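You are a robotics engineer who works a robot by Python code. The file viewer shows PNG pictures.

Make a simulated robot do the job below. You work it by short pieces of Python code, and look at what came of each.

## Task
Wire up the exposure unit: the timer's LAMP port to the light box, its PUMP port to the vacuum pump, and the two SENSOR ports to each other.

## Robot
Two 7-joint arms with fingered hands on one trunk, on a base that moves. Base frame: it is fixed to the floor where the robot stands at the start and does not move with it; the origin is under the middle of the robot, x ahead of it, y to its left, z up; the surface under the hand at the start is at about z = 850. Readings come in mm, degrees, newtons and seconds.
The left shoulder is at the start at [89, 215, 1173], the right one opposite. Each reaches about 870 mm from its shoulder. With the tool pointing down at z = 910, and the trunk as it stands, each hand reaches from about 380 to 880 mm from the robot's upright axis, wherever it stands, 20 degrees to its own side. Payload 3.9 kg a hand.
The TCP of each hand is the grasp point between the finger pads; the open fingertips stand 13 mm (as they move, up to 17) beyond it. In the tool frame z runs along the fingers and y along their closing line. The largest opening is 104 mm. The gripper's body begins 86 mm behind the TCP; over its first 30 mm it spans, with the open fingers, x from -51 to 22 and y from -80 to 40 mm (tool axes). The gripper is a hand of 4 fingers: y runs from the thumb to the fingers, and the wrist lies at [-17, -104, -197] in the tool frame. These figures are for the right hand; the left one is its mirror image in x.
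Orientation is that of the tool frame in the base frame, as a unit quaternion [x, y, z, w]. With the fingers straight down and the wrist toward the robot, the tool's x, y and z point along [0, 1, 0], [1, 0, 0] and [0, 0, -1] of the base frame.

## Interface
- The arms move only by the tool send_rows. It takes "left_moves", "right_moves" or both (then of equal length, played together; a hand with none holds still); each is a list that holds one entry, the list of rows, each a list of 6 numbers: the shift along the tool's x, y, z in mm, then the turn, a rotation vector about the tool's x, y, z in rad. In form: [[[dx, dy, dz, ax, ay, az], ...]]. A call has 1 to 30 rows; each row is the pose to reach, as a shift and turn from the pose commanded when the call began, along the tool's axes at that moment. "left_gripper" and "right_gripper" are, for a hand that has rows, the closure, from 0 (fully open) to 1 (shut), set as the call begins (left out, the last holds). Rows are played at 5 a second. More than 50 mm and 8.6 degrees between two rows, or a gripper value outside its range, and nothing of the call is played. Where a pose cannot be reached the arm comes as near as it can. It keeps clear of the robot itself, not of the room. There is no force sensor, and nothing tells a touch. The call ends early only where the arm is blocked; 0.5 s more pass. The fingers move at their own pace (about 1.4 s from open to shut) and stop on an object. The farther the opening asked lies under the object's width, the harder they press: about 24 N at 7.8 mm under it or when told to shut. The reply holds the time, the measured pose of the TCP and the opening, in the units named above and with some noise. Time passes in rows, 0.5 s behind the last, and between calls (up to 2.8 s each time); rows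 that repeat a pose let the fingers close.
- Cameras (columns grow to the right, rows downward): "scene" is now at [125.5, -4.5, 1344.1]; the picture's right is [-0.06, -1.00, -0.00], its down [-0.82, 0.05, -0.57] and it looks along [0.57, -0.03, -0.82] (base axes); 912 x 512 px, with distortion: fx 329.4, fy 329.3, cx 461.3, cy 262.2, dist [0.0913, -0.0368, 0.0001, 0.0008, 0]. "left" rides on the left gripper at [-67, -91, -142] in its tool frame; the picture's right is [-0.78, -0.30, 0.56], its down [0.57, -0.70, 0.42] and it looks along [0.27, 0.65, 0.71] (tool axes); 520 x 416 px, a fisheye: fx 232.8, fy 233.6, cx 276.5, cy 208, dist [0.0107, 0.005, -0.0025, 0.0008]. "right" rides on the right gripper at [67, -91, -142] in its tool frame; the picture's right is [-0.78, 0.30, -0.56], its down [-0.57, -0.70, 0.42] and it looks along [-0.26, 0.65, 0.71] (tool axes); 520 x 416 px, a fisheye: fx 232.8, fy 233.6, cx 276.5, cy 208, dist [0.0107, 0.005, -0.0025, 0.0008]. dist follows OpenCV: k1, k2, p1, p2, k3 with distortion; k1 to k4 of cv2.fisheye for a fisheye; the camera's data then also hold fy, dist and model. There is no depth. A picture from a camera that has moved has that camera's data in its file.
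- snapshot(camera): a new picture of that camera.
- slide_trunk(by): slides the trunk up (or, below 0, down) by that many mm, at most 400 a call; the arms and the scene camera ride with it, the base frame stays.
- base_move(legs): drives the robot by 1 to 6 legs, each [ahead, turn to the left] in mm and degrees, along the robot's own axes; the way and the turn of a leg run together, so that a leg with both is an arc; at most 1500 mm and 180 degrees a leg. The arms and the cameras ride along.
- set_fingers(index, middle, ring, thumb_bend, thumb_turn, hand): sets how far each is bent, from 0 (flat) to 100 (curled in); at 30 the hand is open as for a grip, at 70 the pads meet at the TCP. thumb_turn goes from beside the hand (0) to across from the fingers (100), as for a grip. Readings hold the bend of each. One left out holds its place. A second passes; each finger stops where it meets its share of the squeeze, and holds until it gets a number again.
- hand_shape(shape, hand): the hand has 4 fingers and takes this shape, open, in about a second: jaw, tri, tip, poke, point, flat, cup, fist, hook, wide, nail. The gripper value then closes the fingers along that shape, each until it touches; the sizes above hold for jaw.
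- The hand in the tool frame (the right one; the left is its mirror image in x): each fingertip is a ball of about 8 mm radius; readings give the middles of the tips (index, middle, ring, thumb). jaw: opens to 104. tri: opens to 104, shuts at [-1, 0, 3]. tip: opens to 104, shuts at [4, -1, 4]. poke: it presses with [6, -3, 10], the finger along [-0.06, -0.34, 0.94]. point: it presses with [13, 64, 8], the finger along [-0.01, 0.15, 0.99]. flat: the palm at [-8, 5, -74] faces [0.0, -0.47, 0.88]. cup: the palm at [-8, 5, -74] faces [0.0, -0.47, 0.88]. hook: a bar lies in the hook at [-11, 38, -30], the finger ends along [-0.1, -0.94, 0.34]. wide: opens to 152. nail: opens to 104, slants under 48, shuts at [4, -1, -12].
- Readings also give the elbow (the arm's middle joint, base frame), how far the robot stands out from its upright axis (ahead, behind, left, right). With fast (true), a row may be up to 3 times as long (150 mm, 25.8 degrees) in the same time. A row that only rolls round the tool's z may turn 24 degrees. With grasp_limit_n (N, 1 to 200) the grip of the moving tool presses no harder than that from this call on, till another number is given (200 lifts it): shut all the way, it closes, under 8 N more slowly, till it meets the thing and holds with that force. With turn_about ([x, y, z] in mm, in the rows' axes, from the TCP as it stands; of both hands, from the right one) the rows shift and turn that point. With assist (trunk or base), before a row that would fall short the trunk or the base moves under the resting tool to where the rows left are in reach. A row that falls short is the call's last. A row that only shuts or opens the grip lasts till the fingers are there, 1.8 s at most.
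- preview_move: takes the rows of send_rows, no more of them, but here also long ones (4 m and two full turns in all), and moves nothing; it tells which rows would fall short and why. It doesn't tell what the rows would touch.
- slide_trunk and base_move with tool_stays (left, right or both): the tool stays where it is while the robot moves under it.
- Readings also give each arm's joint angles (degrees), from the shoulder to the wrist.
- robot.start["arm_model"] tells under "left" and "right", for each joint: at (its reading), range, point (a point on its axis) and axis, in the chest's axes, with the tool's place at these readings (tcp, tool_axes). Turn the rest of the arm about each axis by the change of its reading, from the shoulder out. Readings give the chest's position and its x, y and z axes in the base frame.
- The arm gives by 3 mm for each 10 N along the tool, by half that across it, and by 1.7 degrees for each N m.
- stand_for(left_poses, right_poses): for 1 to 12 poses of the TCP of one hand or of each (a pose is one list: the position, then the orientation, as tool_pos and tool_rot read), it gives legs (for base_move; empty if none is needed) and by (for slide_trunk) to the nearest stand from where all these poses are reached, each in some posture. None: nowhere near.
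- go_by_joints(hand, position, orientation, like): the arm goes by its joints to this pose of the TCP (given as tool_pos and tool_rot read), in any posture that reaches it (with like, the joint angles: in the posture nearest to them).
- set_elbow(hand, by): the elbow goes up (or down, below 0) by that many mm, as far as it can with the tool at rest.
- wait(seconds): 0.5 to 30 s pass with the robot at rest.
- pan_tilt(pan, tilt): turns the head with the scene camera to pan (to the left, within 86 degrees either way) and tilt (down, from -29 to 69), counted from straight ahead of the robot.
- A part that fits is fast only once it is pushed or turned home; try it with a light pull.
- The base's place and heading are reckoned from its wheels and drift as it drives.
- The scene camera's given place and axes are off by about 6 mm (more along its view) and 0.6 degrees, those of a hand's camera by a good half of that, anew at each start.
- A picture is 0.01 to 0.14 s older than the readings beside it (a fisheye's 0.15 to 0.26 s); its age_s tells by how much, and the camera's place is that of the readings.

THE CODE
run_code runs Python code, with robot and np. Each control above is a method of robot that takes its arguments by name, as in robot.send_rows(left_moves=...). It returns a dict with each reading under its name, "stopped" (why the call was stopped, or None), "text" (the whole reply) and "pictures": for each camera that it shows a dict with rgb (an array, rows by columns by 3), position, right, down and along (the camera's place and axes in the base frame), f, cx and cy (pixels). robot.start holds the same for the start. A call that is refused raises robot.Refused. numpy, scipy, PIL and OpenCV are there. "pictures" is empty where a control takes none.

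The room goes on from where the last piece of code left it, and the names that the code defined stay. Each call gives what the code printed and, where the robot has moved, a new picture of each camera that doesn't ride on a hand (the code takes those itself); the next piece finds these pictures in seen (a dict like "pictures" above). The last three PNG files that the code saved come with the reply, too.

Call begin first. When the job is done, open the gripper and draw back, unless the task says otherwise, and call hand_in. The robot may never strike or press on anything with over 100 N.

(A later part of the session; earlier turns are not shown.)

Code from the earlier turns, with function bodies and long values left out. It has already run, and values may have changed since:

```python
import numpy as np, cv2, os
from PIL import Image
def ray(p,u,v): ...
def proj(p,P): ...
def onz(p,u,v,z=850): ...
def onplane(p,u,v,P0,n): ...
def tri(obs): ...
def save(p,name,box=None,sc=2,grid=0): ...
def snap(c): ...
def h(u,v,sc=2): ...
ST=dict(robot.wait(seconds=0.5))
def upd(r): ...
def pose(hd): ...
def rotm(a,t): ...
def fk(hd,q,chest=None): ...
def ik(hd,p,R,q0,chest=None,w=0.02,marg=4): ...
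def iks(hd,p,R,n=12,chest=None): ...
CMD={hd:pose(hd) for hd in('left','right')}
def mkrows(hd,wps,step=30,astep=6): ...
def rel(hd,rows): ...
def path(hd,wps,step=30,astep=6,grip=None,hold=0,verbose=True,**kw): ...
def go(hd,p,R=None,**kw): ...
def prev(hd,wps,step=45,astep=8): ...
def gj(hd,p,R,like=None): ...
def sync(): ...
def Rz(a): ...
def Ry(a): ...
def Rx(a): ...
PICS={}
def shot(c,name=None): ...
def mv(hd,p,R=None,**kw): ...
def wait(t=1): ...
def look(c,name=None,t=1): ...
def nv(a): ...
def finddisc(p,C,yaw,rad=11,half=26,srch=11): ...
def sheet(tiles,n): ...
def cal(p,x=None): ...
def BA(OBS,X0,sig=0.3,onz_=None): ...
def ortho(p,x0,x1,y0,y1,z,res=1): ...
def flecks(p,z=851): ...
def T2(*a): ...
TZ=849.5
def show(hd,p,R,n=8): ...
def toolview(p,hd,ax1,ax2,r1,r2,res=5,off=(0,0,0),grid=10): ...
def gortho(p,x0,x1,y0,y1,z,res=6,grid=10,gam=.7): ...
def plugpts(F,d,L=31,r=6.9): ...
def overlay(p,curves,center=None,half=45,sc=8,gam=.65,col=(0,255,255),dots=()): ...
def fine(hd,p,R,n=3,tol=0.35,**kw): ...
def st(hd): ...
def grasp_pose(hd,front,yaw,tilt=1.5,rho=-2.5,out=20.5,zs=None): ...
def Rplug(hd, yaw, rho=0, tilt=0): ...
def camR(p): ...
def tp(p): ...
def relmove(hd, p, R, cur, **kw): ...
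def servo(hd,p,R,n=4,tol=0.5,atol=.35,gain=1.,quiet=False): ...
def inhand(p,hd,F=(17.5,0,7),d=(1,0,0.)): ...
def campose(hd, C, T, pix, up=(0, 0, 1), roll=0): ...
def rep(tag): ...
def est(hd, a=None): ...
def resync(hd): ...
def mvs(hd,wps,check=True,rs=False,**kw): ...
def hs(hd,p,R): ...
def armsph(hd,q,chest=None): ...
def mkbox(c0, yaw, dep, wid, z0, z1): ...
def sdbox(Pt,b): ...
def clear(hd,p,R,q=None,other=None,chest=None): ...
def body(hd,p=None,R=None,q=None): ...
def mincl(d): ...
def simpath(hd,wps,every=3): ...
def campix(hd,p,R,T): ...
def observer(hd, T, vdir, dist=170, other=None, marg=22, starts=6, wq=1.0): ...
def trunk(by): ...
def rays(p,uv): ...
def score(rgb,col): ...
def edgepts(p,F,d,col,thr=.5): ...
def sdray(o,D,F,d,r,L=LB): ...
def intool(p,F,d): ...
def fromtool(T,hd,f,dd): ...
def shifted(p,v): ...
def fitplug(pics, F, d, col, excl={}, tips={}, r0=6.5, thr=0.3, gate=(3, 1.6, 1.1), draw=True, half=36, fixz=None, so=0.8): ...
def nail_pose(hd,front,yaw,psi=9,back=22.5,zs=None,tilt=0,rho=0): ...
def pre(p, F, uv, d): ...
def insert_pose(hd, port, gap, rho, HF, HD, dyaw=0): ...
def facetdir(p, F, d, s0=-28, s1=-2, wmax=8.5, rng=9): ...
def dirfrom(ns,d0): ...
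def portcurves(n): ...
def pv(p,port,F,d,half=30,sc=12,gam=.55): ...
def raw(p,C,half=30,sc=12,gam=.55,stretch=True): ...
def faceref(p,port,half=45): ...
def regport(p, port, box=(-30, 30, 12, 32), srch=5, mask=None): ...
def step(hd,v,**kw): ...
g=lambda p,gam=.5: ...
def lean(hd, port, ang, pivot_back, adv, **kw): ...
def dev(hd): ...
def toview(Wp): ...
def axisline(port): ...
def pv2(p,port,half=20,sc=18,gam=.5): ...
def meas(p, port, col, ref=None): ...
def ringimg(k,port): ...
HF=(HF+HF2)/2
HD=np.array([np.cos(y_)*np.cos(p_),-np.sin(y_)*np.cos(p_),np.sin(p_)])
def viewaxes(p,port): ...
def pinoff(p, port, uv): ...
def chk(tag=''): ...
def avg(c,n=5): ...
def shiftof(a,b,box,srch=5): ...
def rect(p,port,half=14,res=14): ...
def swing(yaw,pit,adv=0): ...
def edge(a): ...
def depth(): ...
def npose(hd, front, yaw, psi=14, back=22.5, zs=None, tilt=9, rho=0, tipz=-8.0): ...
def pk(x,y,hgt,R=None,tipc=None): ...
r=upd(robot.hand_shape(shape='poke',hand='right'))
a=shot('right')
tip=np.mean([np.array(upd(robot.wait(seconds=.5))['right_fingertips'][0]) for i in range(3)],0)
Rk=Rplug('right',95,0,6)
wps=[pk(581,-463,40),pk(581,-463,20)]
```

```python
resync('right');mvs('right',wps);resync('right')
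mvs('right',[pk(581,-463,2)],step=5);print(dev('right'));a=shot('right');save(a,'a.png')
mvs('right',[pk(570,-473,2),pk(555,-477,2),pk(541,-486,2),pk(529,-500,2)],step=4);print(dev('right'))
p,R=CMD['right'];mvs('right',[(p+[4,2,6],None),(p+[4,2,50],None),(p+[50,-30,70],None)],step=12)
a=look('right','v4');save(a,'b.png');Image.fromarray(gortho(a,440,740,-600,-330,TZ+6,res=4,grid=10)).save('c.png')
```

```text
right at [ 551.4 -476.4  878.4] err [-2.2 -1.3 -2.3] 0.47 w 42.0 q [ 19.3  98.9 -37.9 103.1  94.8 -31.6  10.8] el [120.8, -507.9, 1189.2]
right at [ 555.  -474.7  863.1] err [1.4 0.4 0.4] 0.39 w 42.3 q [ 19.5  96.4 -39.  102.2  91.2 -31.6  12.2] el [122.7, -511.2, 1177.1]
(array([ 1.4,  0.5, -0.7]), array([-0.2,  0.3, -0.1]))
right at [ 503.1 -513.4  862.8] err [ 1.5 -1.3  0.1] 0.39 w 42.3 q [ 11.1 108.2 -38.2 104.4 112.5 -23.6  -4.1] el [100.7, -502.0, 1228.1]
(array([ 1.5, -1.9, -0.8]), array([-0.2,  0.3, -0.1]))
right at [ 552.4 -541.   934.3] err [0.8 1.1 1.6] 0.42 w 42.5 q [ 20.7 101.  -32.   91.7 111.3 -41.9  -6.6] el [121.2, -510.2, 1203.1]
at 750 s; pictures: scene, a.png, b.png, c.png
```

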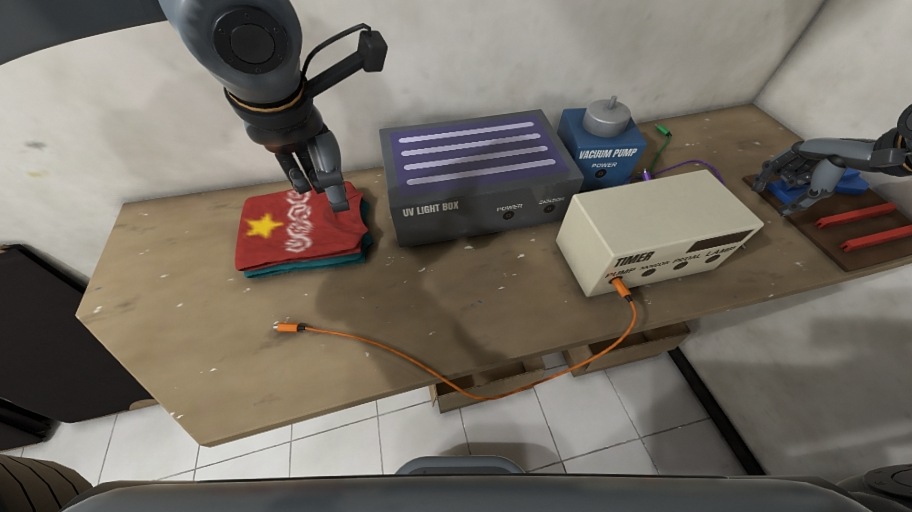

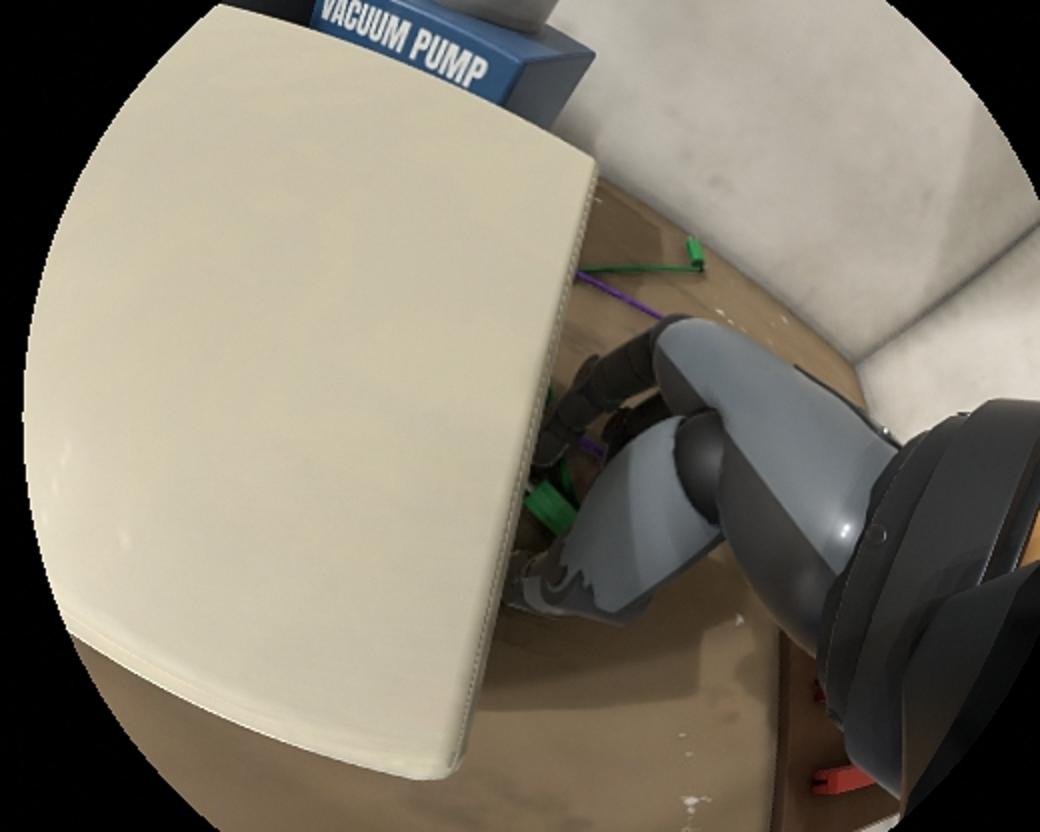

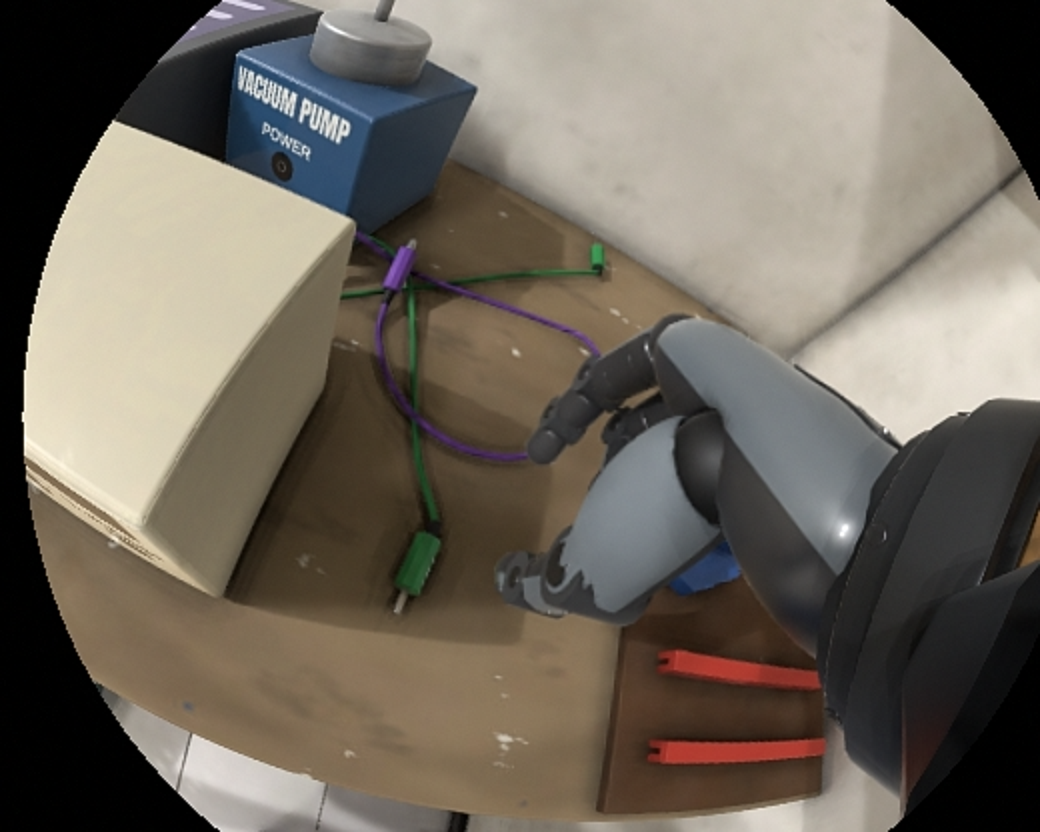

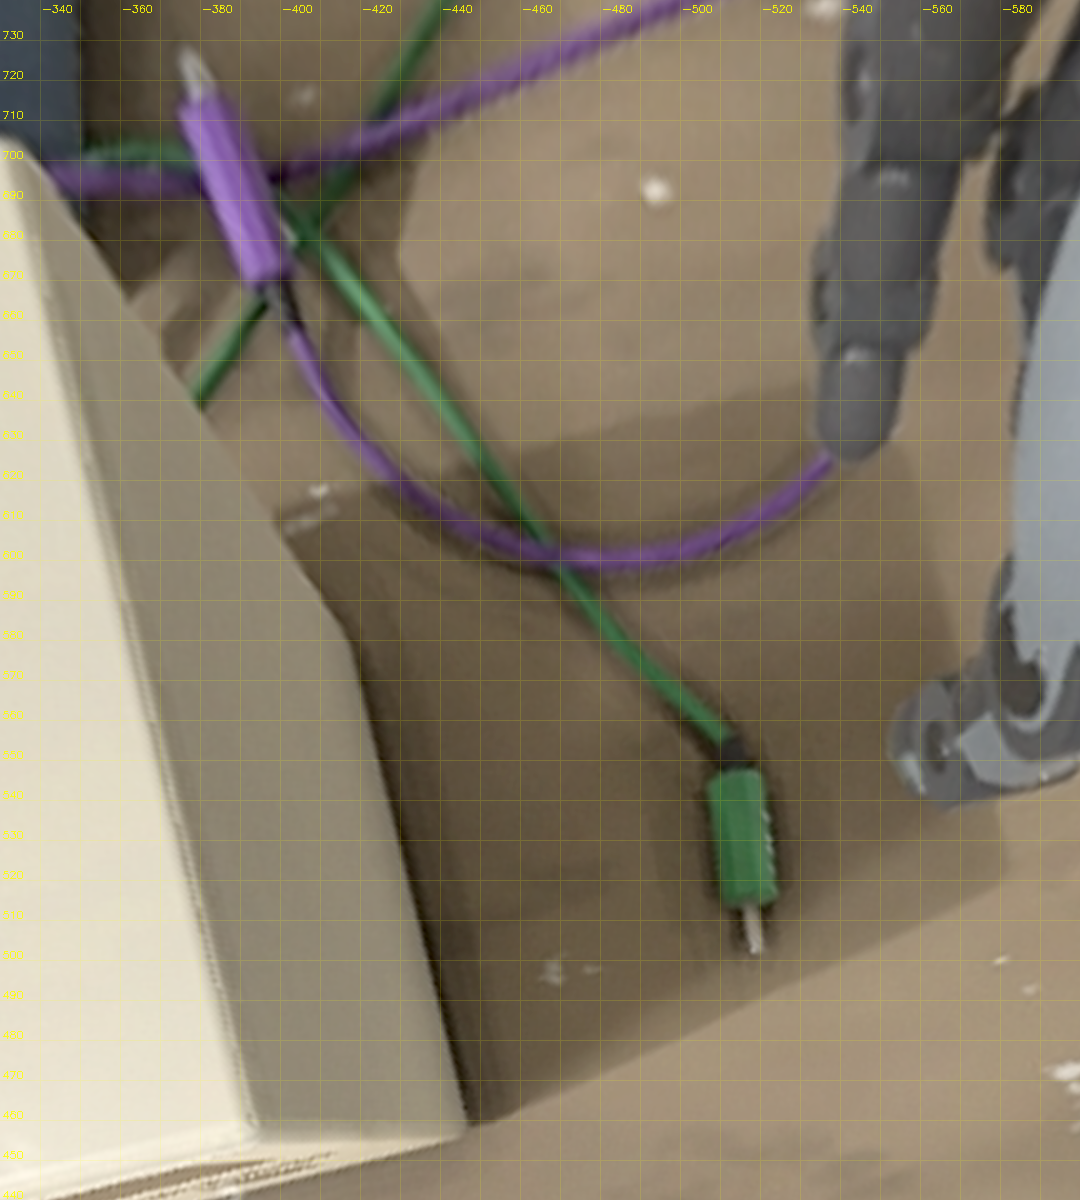

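```python
resync('right')
wps=[pk(521,-541,40),pk(521,-541,15)];sw=[pk(521,-541,2),pk(520,-522,2),pk(524,-508,2),pk(528,-501,2)]
for p,R in wps+sw: print(p,mincl({k:v for k,v in clear('right',p,R).items() if k!='table'}))
mvs('right',wps,step=15);resync('right');mvs('right',sw,step=4)
p,R=CMD['right'];mvs('right',[(p+[-2,-5,4],None),(p+[-2,-5,45],None),(p+[50,-40,60],None)],step=12)
upd(robot.hand_shape(shape='nail',hand='right'));wait(1);go('right',CMD['right'][0],hold=6,grip=0.77,verbose=False);wait(1);st('right')
a=avg('right');PICS['v5']=a;save(a,'b.png');Image.fromarray(gortho(a,470,600,-560,-440,TZ+6,res=8,grid=10)).save('c.png')
```

```text
[ 493.6 -553.1  900.7] ('board', 5, 41)
[ 493.6 -553.1  875.7] ('board', 5, 32)
[ 493.6 -553.1  862.7] ('board', 5, 32)
[ 492.6 -534.1  862.7] ('board', 5, 50)
[ 496.6 -520.1  862.7] ('timer', 11, 46)
[ 500.6 -513.1  862.7] ('timer', 11, 40)
right at [ 493.5 -554.5  874.8] err [-0.1 -1.4 -0.9] 0.41 w 42.5 q [  9.4 109.3 -35.8  96.6 128.8 -28.  -21.3] el [99.3, -500.2, 1233.5]
right at [ 498.6 -512.9  863.1] err [-2.   0.2  0.4] 0.31 w 42.5 q [  9.  109.1 -36.6 104.8 114.9 -22.5  -5.7] el [97.4, -501.6, 1236.1]
right at [ 549.5 -552.   925.2] err [-1.1  1.1  2.5] 0.35 w 42.5 q [ 19.2  99.9 -31.2  89.3 113.3 -41.7 -10.1] el [117.7, -508.5, 1197.3]
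right [ 549.8 -552.2  925.7] w 24.2 [[8.3, 18.6, -11.9], [-11.0, -3.4, -45.0], [-29.9, -6.4, -53.8], [1.5, -21.1, -12.6]] [72.0, 93.0, 95.0, 50.0, 100.0]
at 766 s; pictures: scene, b.png, c.png
```

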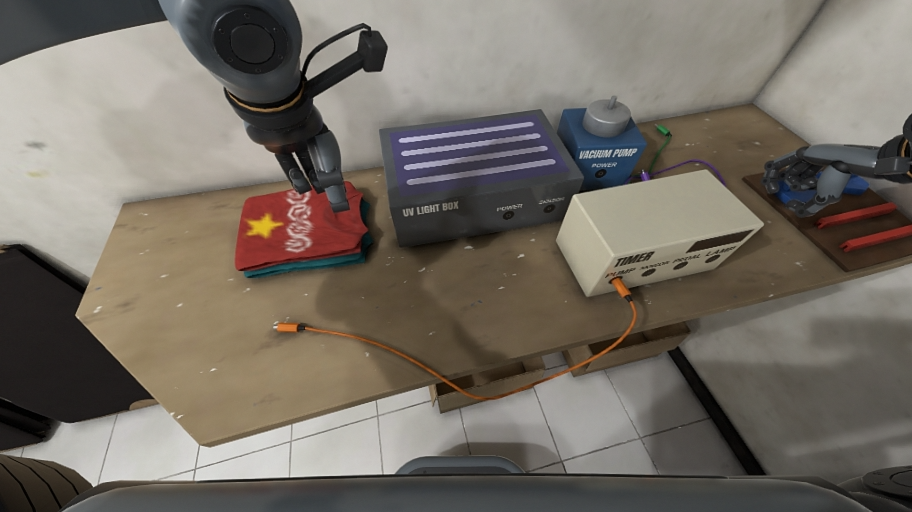

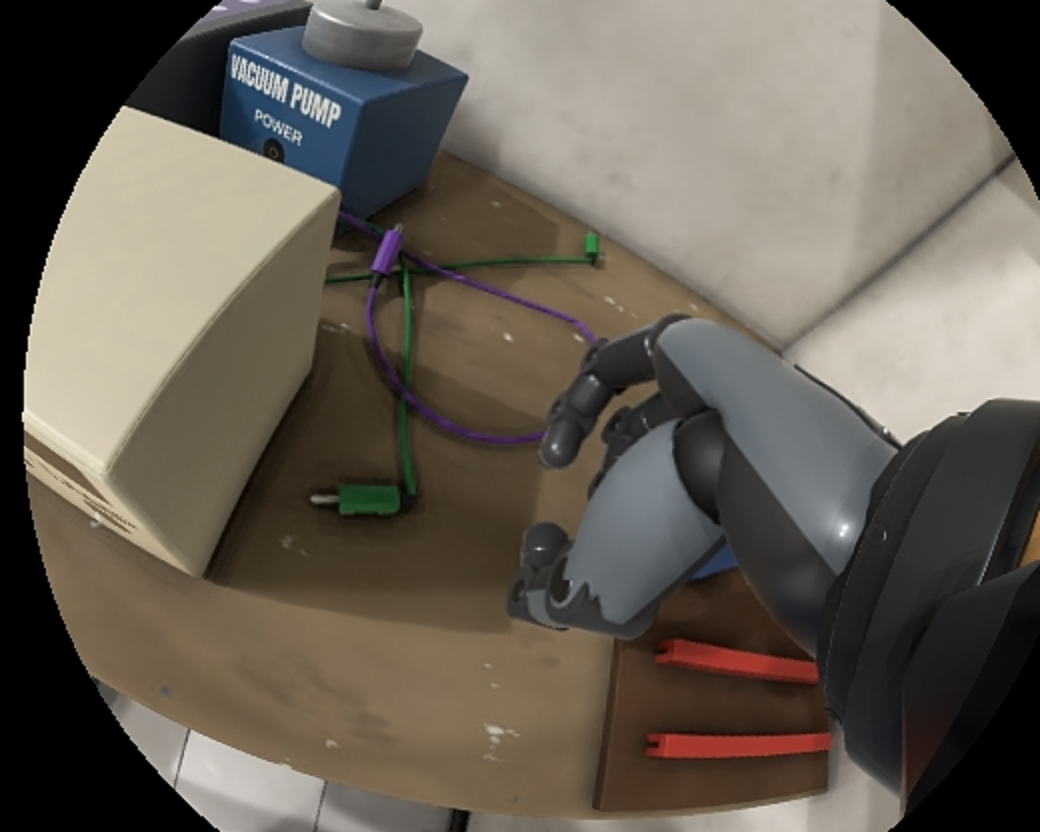

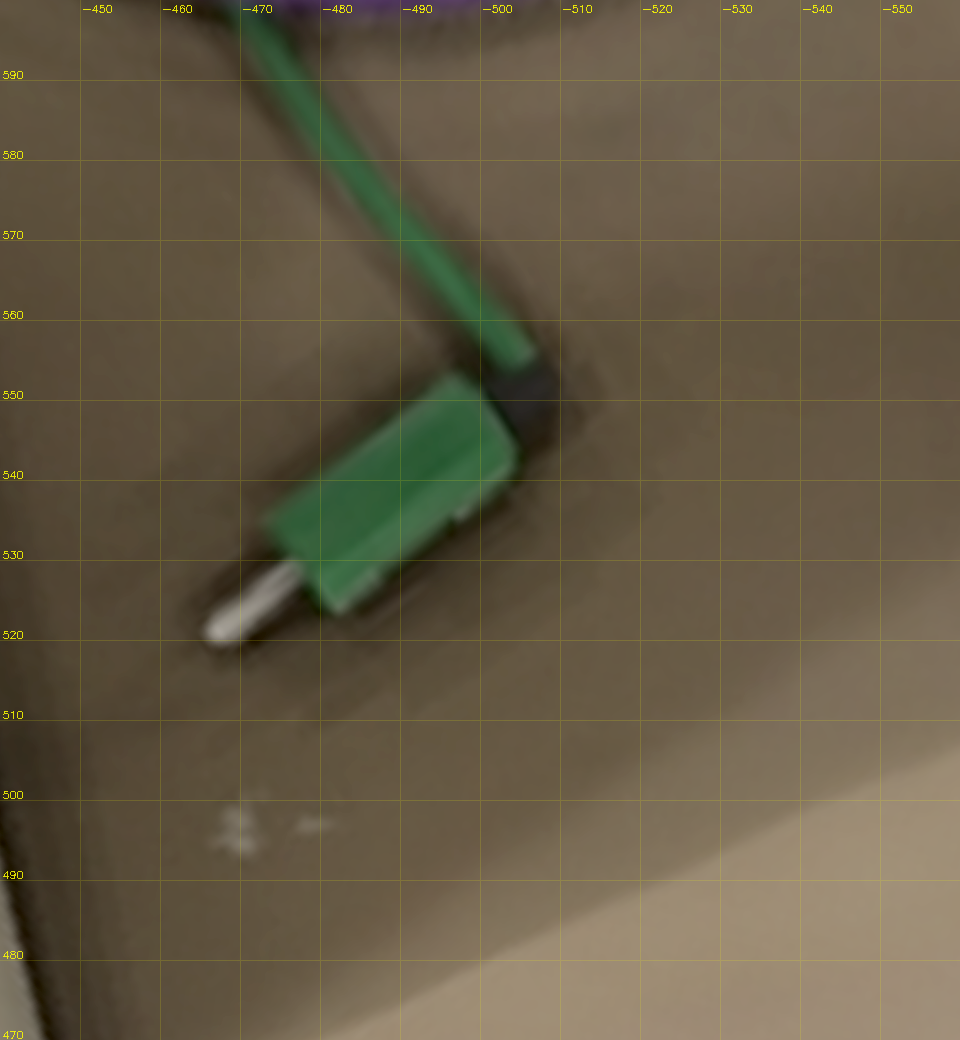

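```python
p,R=npose('right',[529.5,-477.5],128.5,tilt=8)
print(p,mincl({k:v for k,v in clear('right',p,R).items() if k!='table'}))
resync('right');mvs('right',[(p+[0,0,60],R),(p+[0,0,24],R)],step=15);wait(1);a=avg('right');PICS['v6']=a;resync('right')
Image.fromarray(gortho(a,490,590,-540,-440,TZ+6,res=9,grid=10)).save('c.png');save(a,'b.png')
```

```text
[ 545.2 -497.8  847. ] ('timer', 11, 23)
right at [ 543.1 -497.6  868.7] err [-2.1  0.2 -2.3] 0.16 w 24.2 q [ 21.2  88.8 -30.9  86.1 114.7 -50.7 -29.7] el [137.9, -509.2, 1152.5]
at 771 s; pictures: scene, c.png, b.png
```

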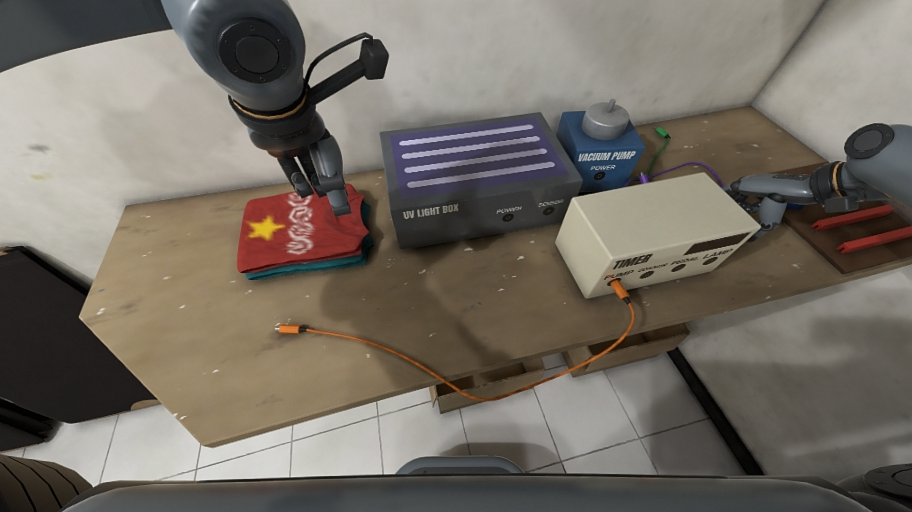

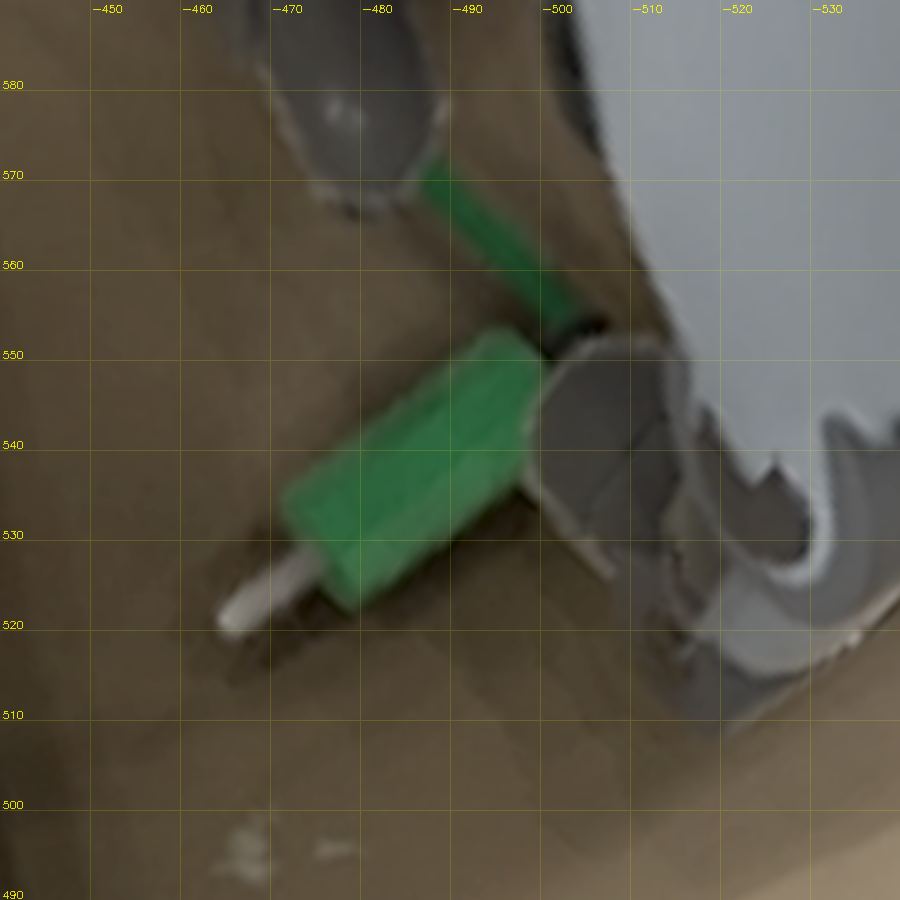

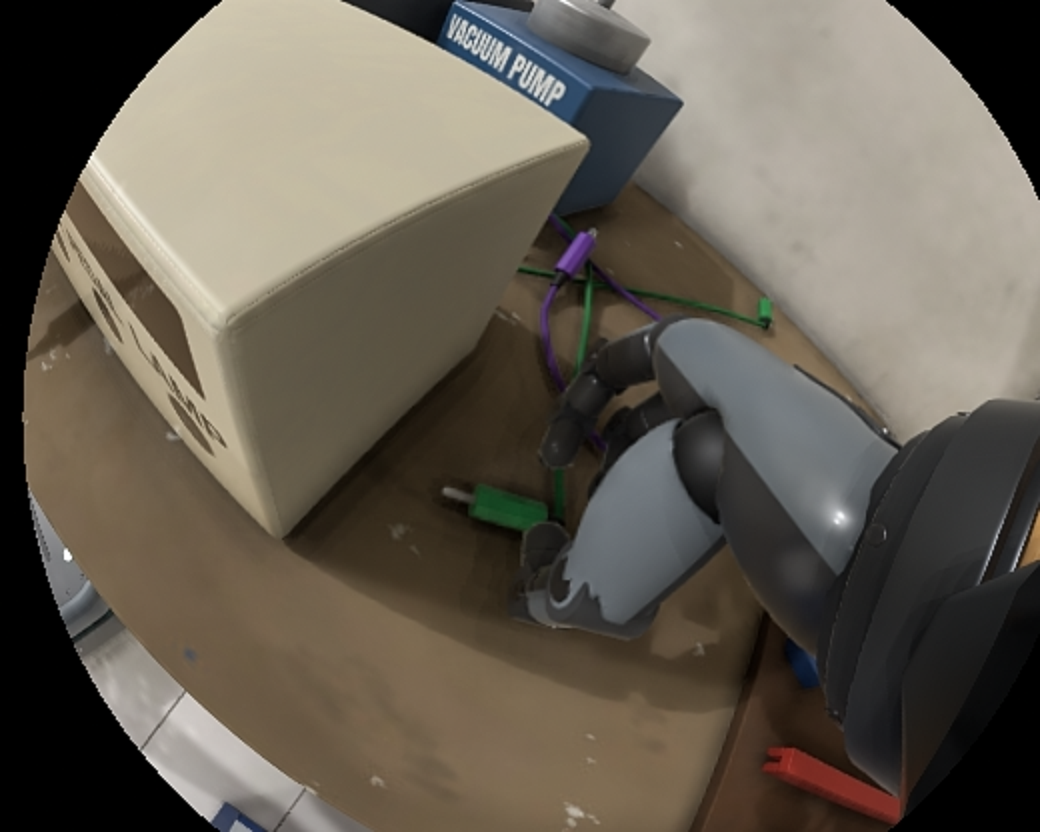

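```python
def pick(hd,front,yaw,tilt=8,zs=None,back=22.5,lift=16,over=2.3,**kw):
    p,R=npose(hd,front,yaw,tilt=tilt,zs=zs,back=back,**kw);resync(hd)
    go(hd,p+[0,0,7],R,step=5,verbose=False);wait(.5);e=dev(hd)[0];print('hover err',e);p=p-e*[1,1,0]*.8
    go(hd,p-[0,0,over+e[2]*.5],R,step=2.5,verbose=False);print('down',pose(hd)[0],dev(hd)[0])
    go(hd,CMD[hd][0],hold=6,grip=1.0,grasp_limit_n=5,verbose=False);wait(1.5);st(hd)
    go(hd,CMD[hd][0]+[0,0,lift],step=4,verbose=False);st(hd)
pick('right',[528.8,-475.3],128.5)
go('right',CMD['right'][0],hold=2,grip=1.0,grasp_limit_n=12,verbose=False);wait(.6);st('right')
a=avg('right');PICS['v7']=a;F,d=fromtool(tp(a),'right',HF,HD)
Image.fromarray(raw(a,F-10*d,half=45,sc=10)).save('a.png')
```

```text
hover err [-0.3 -0.4 -0.6]
down [ 544.5 -496.   845.3] [ 0.1 -1.3  0.4]
right [ 544.6 -496.3  845.2] w 8.7 [[8.2, 9.0, -11.8], [-10.6, -2.7, -56.0], [-29.6, -5.1, -63.4], [-0.2, -14.3, -13.0]] [75.0, 100.0, 100.0, 50.0, 100.0]
right [ 544.7 -495.1  862.5] w 8.7 [[8.2, 9.0, -11.8], [-10.6, -2.7, -56.0], [-29.6, -5.1, -63.4], [-0.2, -14.3, -13.0]] [75.0, 100.0, 100.0, 50.0, 100.0]
right [ 544.8 -494.3  861.8] w 7.3 [[9.1, 7.8, -12.2], [-10.9, -2.1, -56.8], [-30.6, -4.9, -64.6], [-0.6, -14.0, -13.9]] [75.0, 100.0, 100.0, 50.0, 100.0]
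at 780 s; pictures: scene, a.png
```

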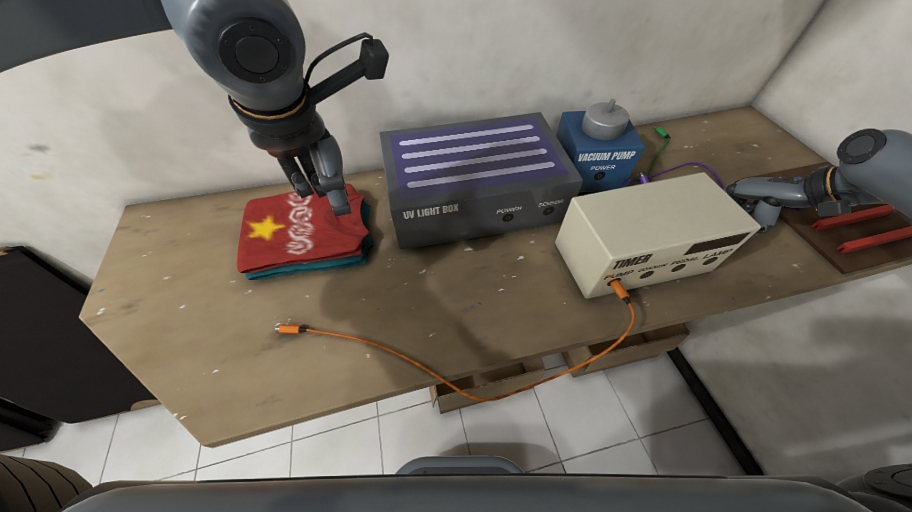

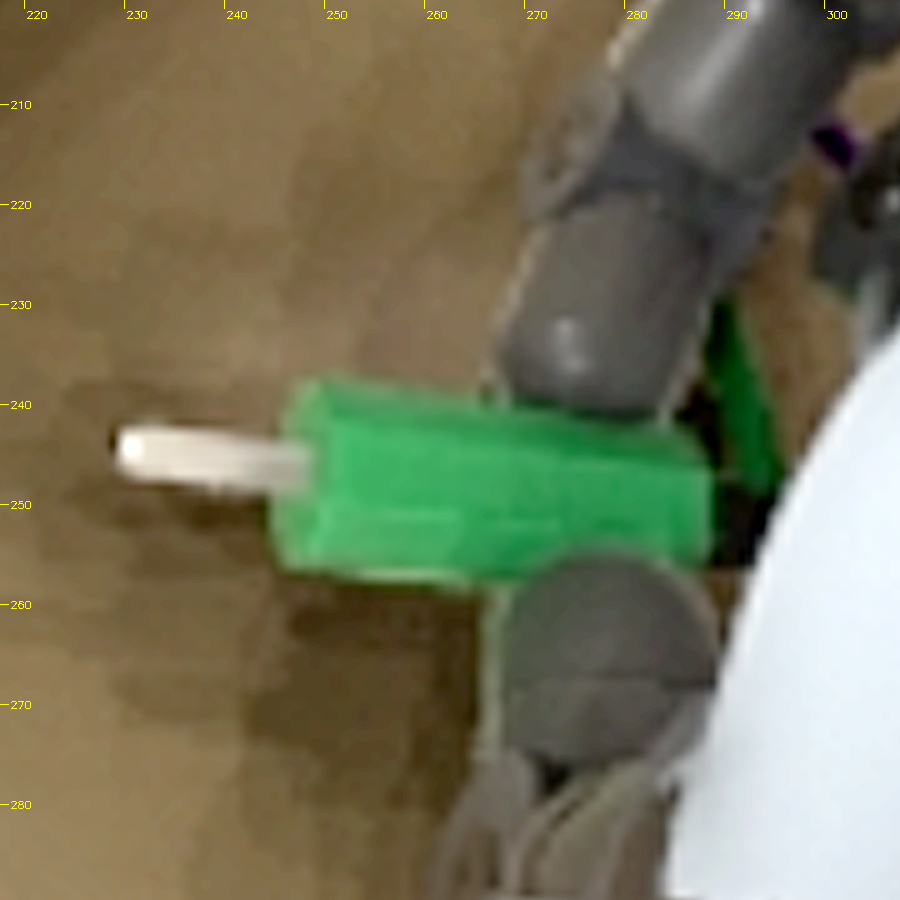

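```python
p,R=CMD['right'];R1=Rplug('right',85,0,8);R2=Rplug('right',45,10,8)
wps=[(p+[0,0,60],None),(np.array([590,-480,1010.]),R1),(np.array([620,-420,1150.]),R2)]
w=simpath('right',wps)
if w[2]>-20 :
    mvs('right',wps,step=14,astep=4);wait(1);a=avg('right',3);save(a,'a.png');s=avg('scene',3);save(s,'b.png',box=(540,0,860,280),sc=4)
```

```text
[ 545. -495.  891.] 0.0 [ 11.  82. -11.  88. 103. -60. -25.] el [ 129. -506. 1117.] ('table', 10, 27)
[ 567. -488.  965.] 0.0 [ 11.  83.  -3.  95.  92. -61.  -0.] el [ 126. -508. 1127.] ('timer', 6, 47)
[ 595. -470. 1033.] 0.0 [ 26.  94. -20. 101.  85. -60.  34.] el [ 138. -506. 1188.] ('timer', 9, 68)
[ 610. -440. 1103.] 0.0 [ 76.  96. -65. 100.  84. -72.  60.] el [ 172. -488. 1246.] ('shelf', 0, 42)
[ 620. -420. 1150.] 0.0 [ 96.  90. -80.  94.  86. -83.  73.] el [ 204. -468. 1273.] ('shelf', 0, 52)
worst ('table', 10, 27)
right at [ 620.3 -419.9 1149.6] err [ 0.3  0.1 -0.4] 0.29 w 7.5 q [ 64.6  80.7 -37.4  92.3  72.  -96.6  70.2] el [229.9, -470.0, 1203.4]
at 786 s; pictures: scene, a.png, b.png
```

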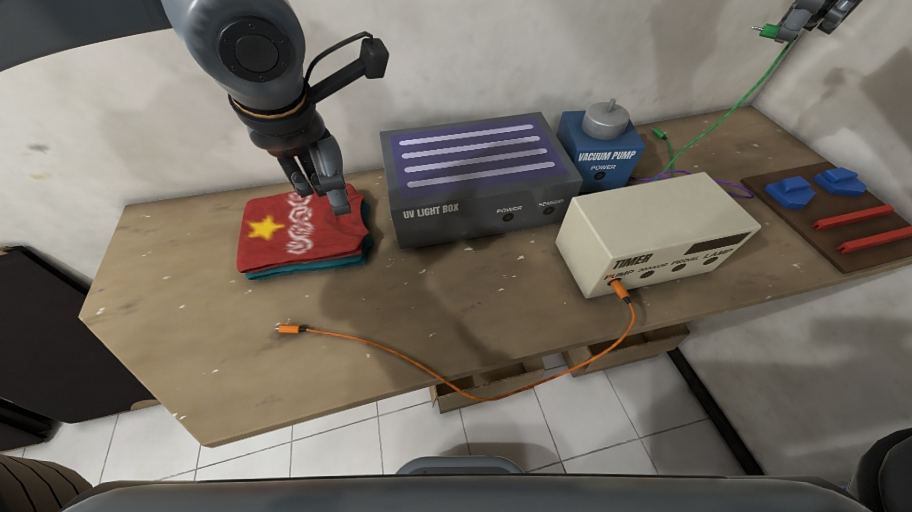

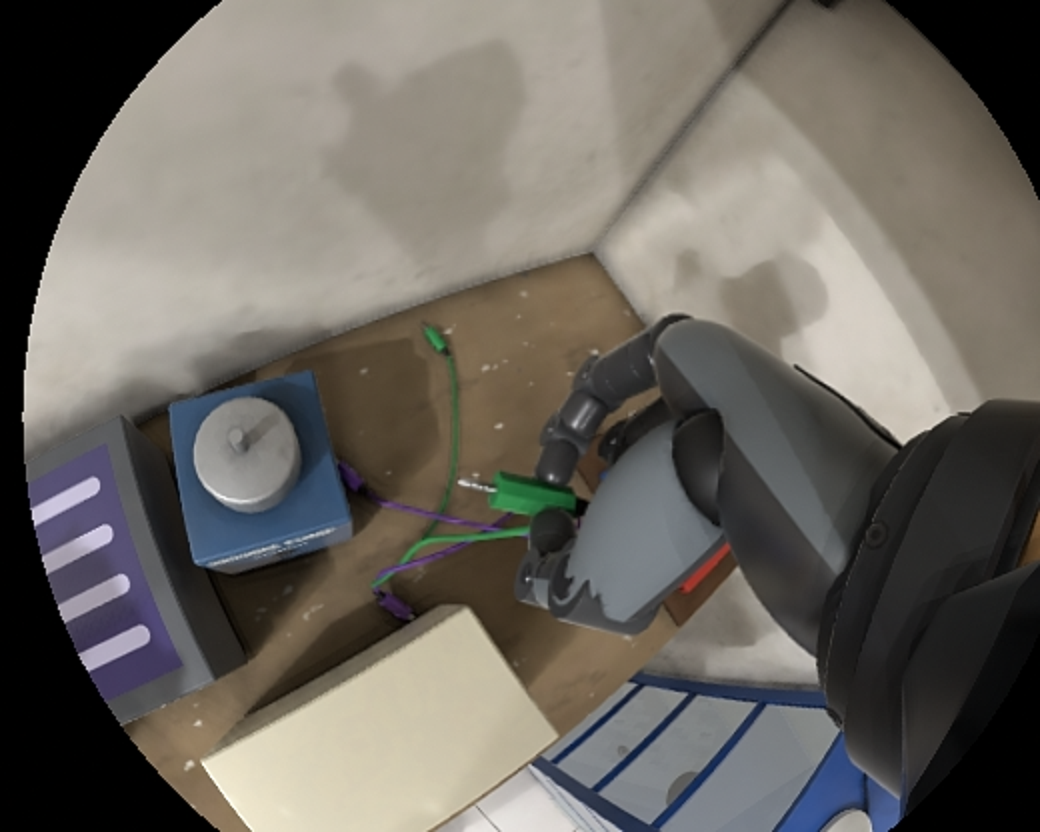

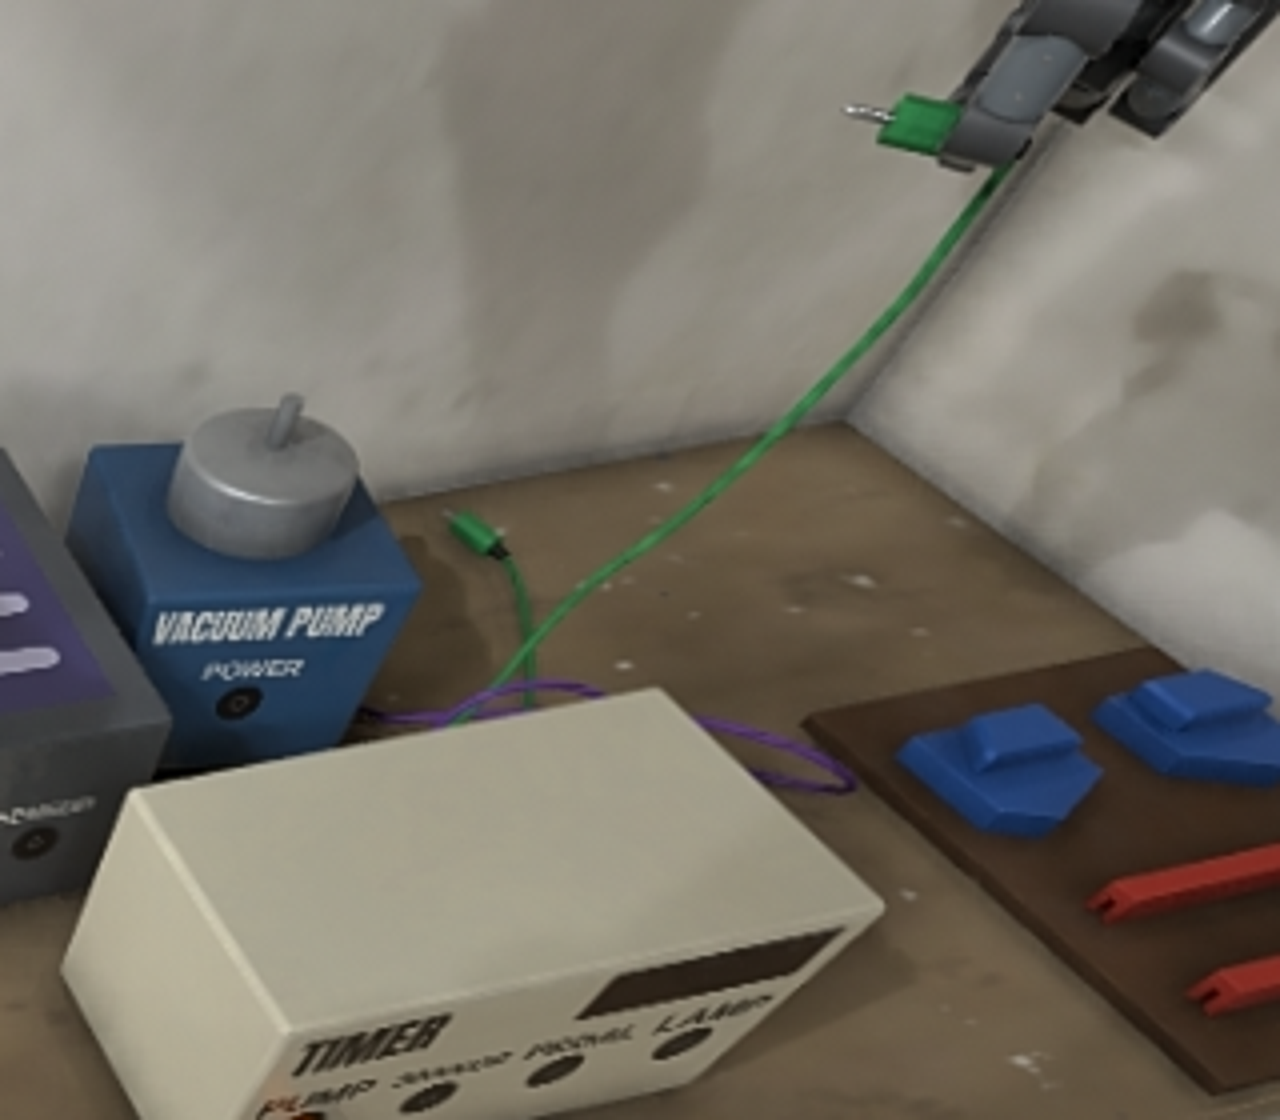

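```python
def zoom(a,P,half=60,sc=8,gam=.7): return overlay(a,[],center=np.array(P,float),half=half,sc=sc,gam=gam)
a0=a
trunk(100);wait(1);a=avg('right',3);s=avg('scene',3);print(mincl(clear('right',*CMD['right'],ST['right_joint angles'])))
Image.fromarray(np.hstack([zoom(a0,[660,-400,860],half=70,sc=6),zoom(a,[660,-400,860],half=70,sc=6)])).save('a.png');save(s,'b.png',box=(500,0,820,280),sc=4)
```

```text
chest [0.1, 0.6, 1257.0] [-710.0, 230.0]
('shelf', 3, 19)
at 791 s; pictures: scene, a.png, b.png
```

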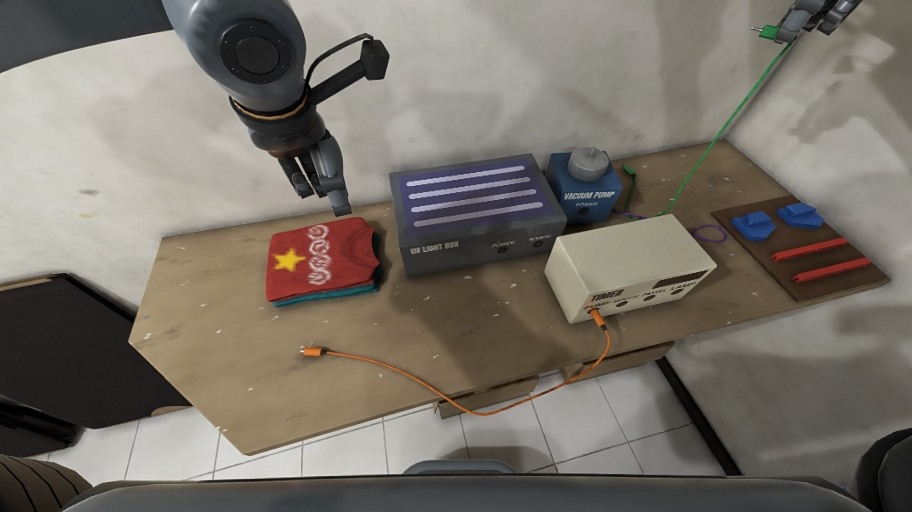

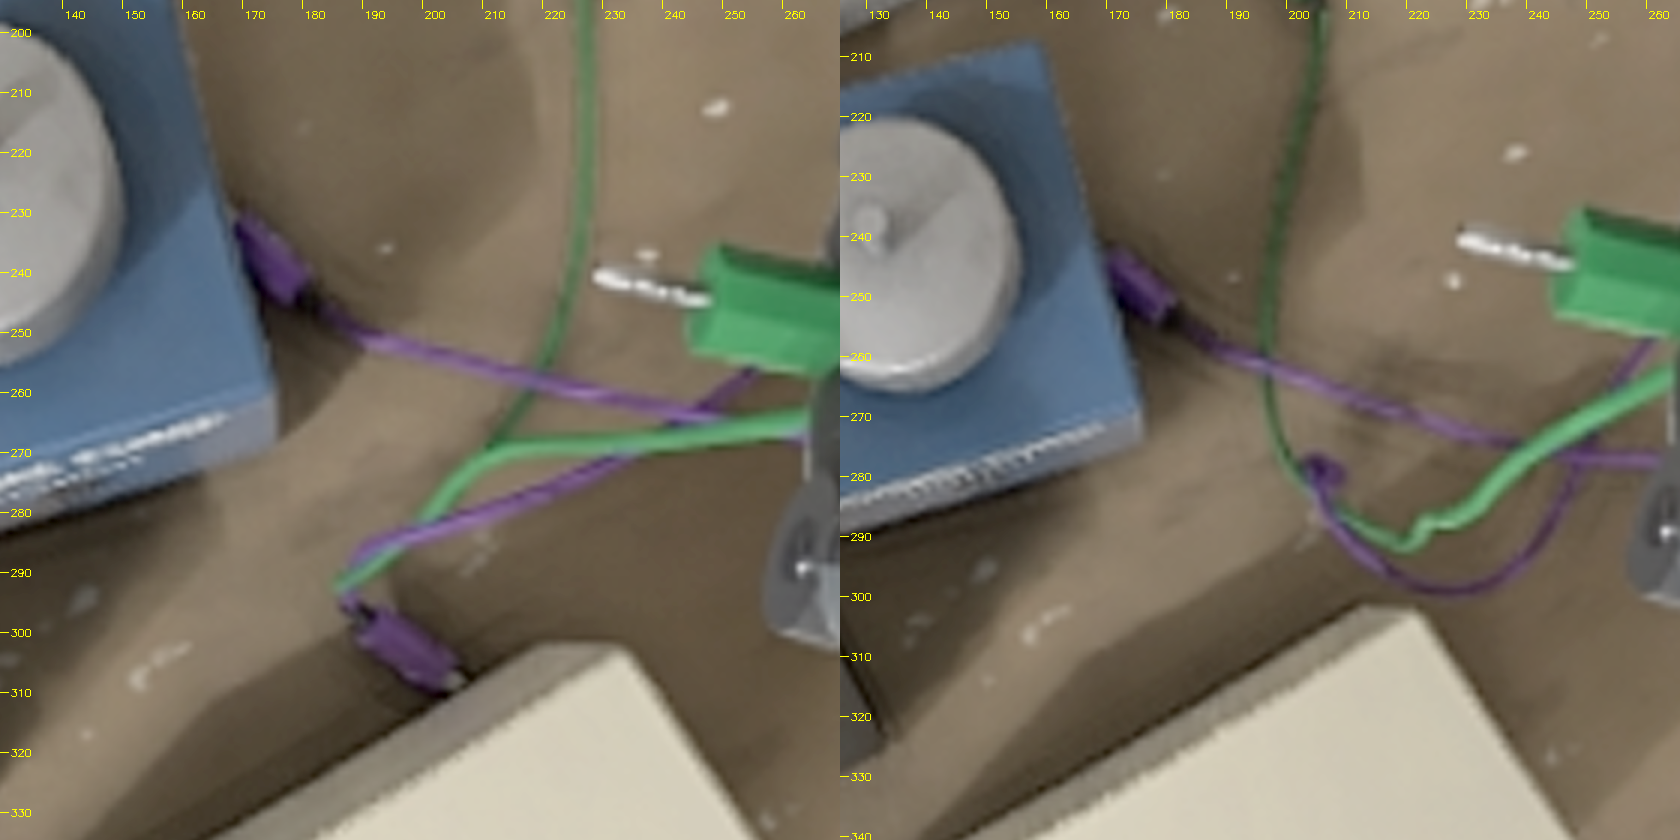

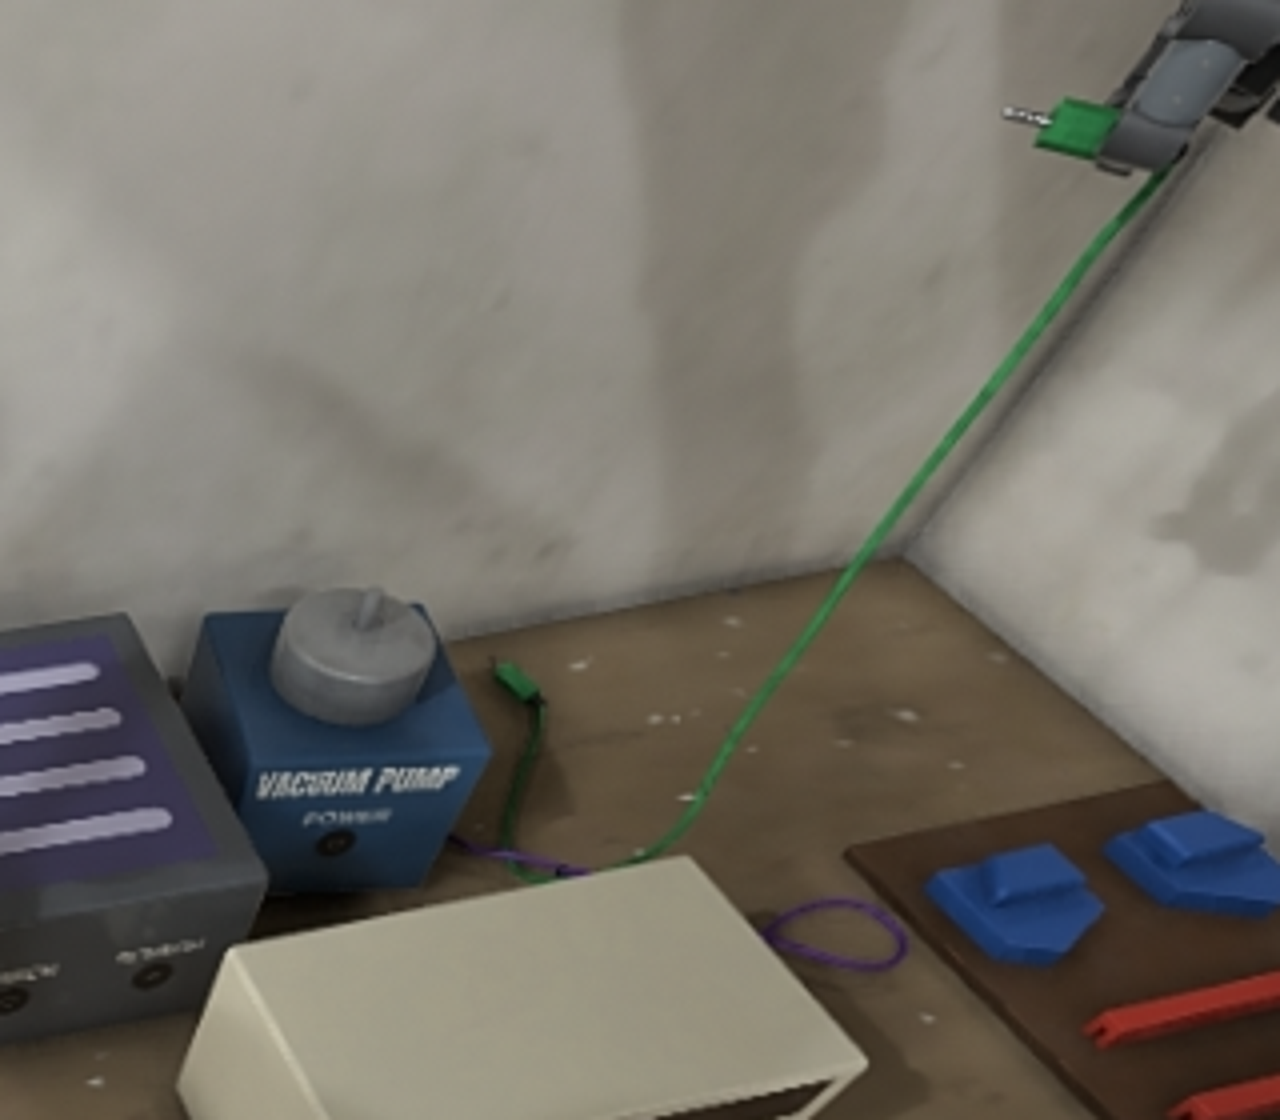

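```python
p,R=CMD['right'];R3=Rplug('right',25,5,8)
mvs('right',[(np.array([615,-400,1255.]),R3)],step=8,astep=3)
ch=(np.array(ST['chest position'])+[0,0,90],np.array(ST['chest axes']).T)
print([mincl(clear('right',CMD['right'][0]+[0,0,dz],R3,ST['right_joint angles'],chest=(np.array(ST['chest position'])+[0,0,dz],ch[1]))) for dz in(0,50,100,150,200)])
a0=avg('right',3)
trunk(80);wait(1);a=avg('right',3);s=avg('scene',3)
Image.fromarray(np.hstack([zoom(a0,[660,-400,860],half=70,sc=6),zoom(a,[660,-400,860],half=70,sc=6)])).save('a.png');save(s,'b.png',box=(500,0,820,280),sc=4)
```

```text
right at [ 616.  -397.5 1256.5] err [1.  2.5 1.5] 0.21 w 7.5 q [  67.5   77.   -40.8   97.7   62.8 -107.7   93.9] el [249.2, -461.3, 1302.1]
[('shelf', 3, 39), ('shelf', 3, 30), ('shelf', 4, 28), ('shelf', 4, 28), ('shelf', 4, 28)]
chest [0.7, 0.1, 1336.5] [-790.0, 150.0]
at 798 s; pictures: scene, a.png, b.png
```

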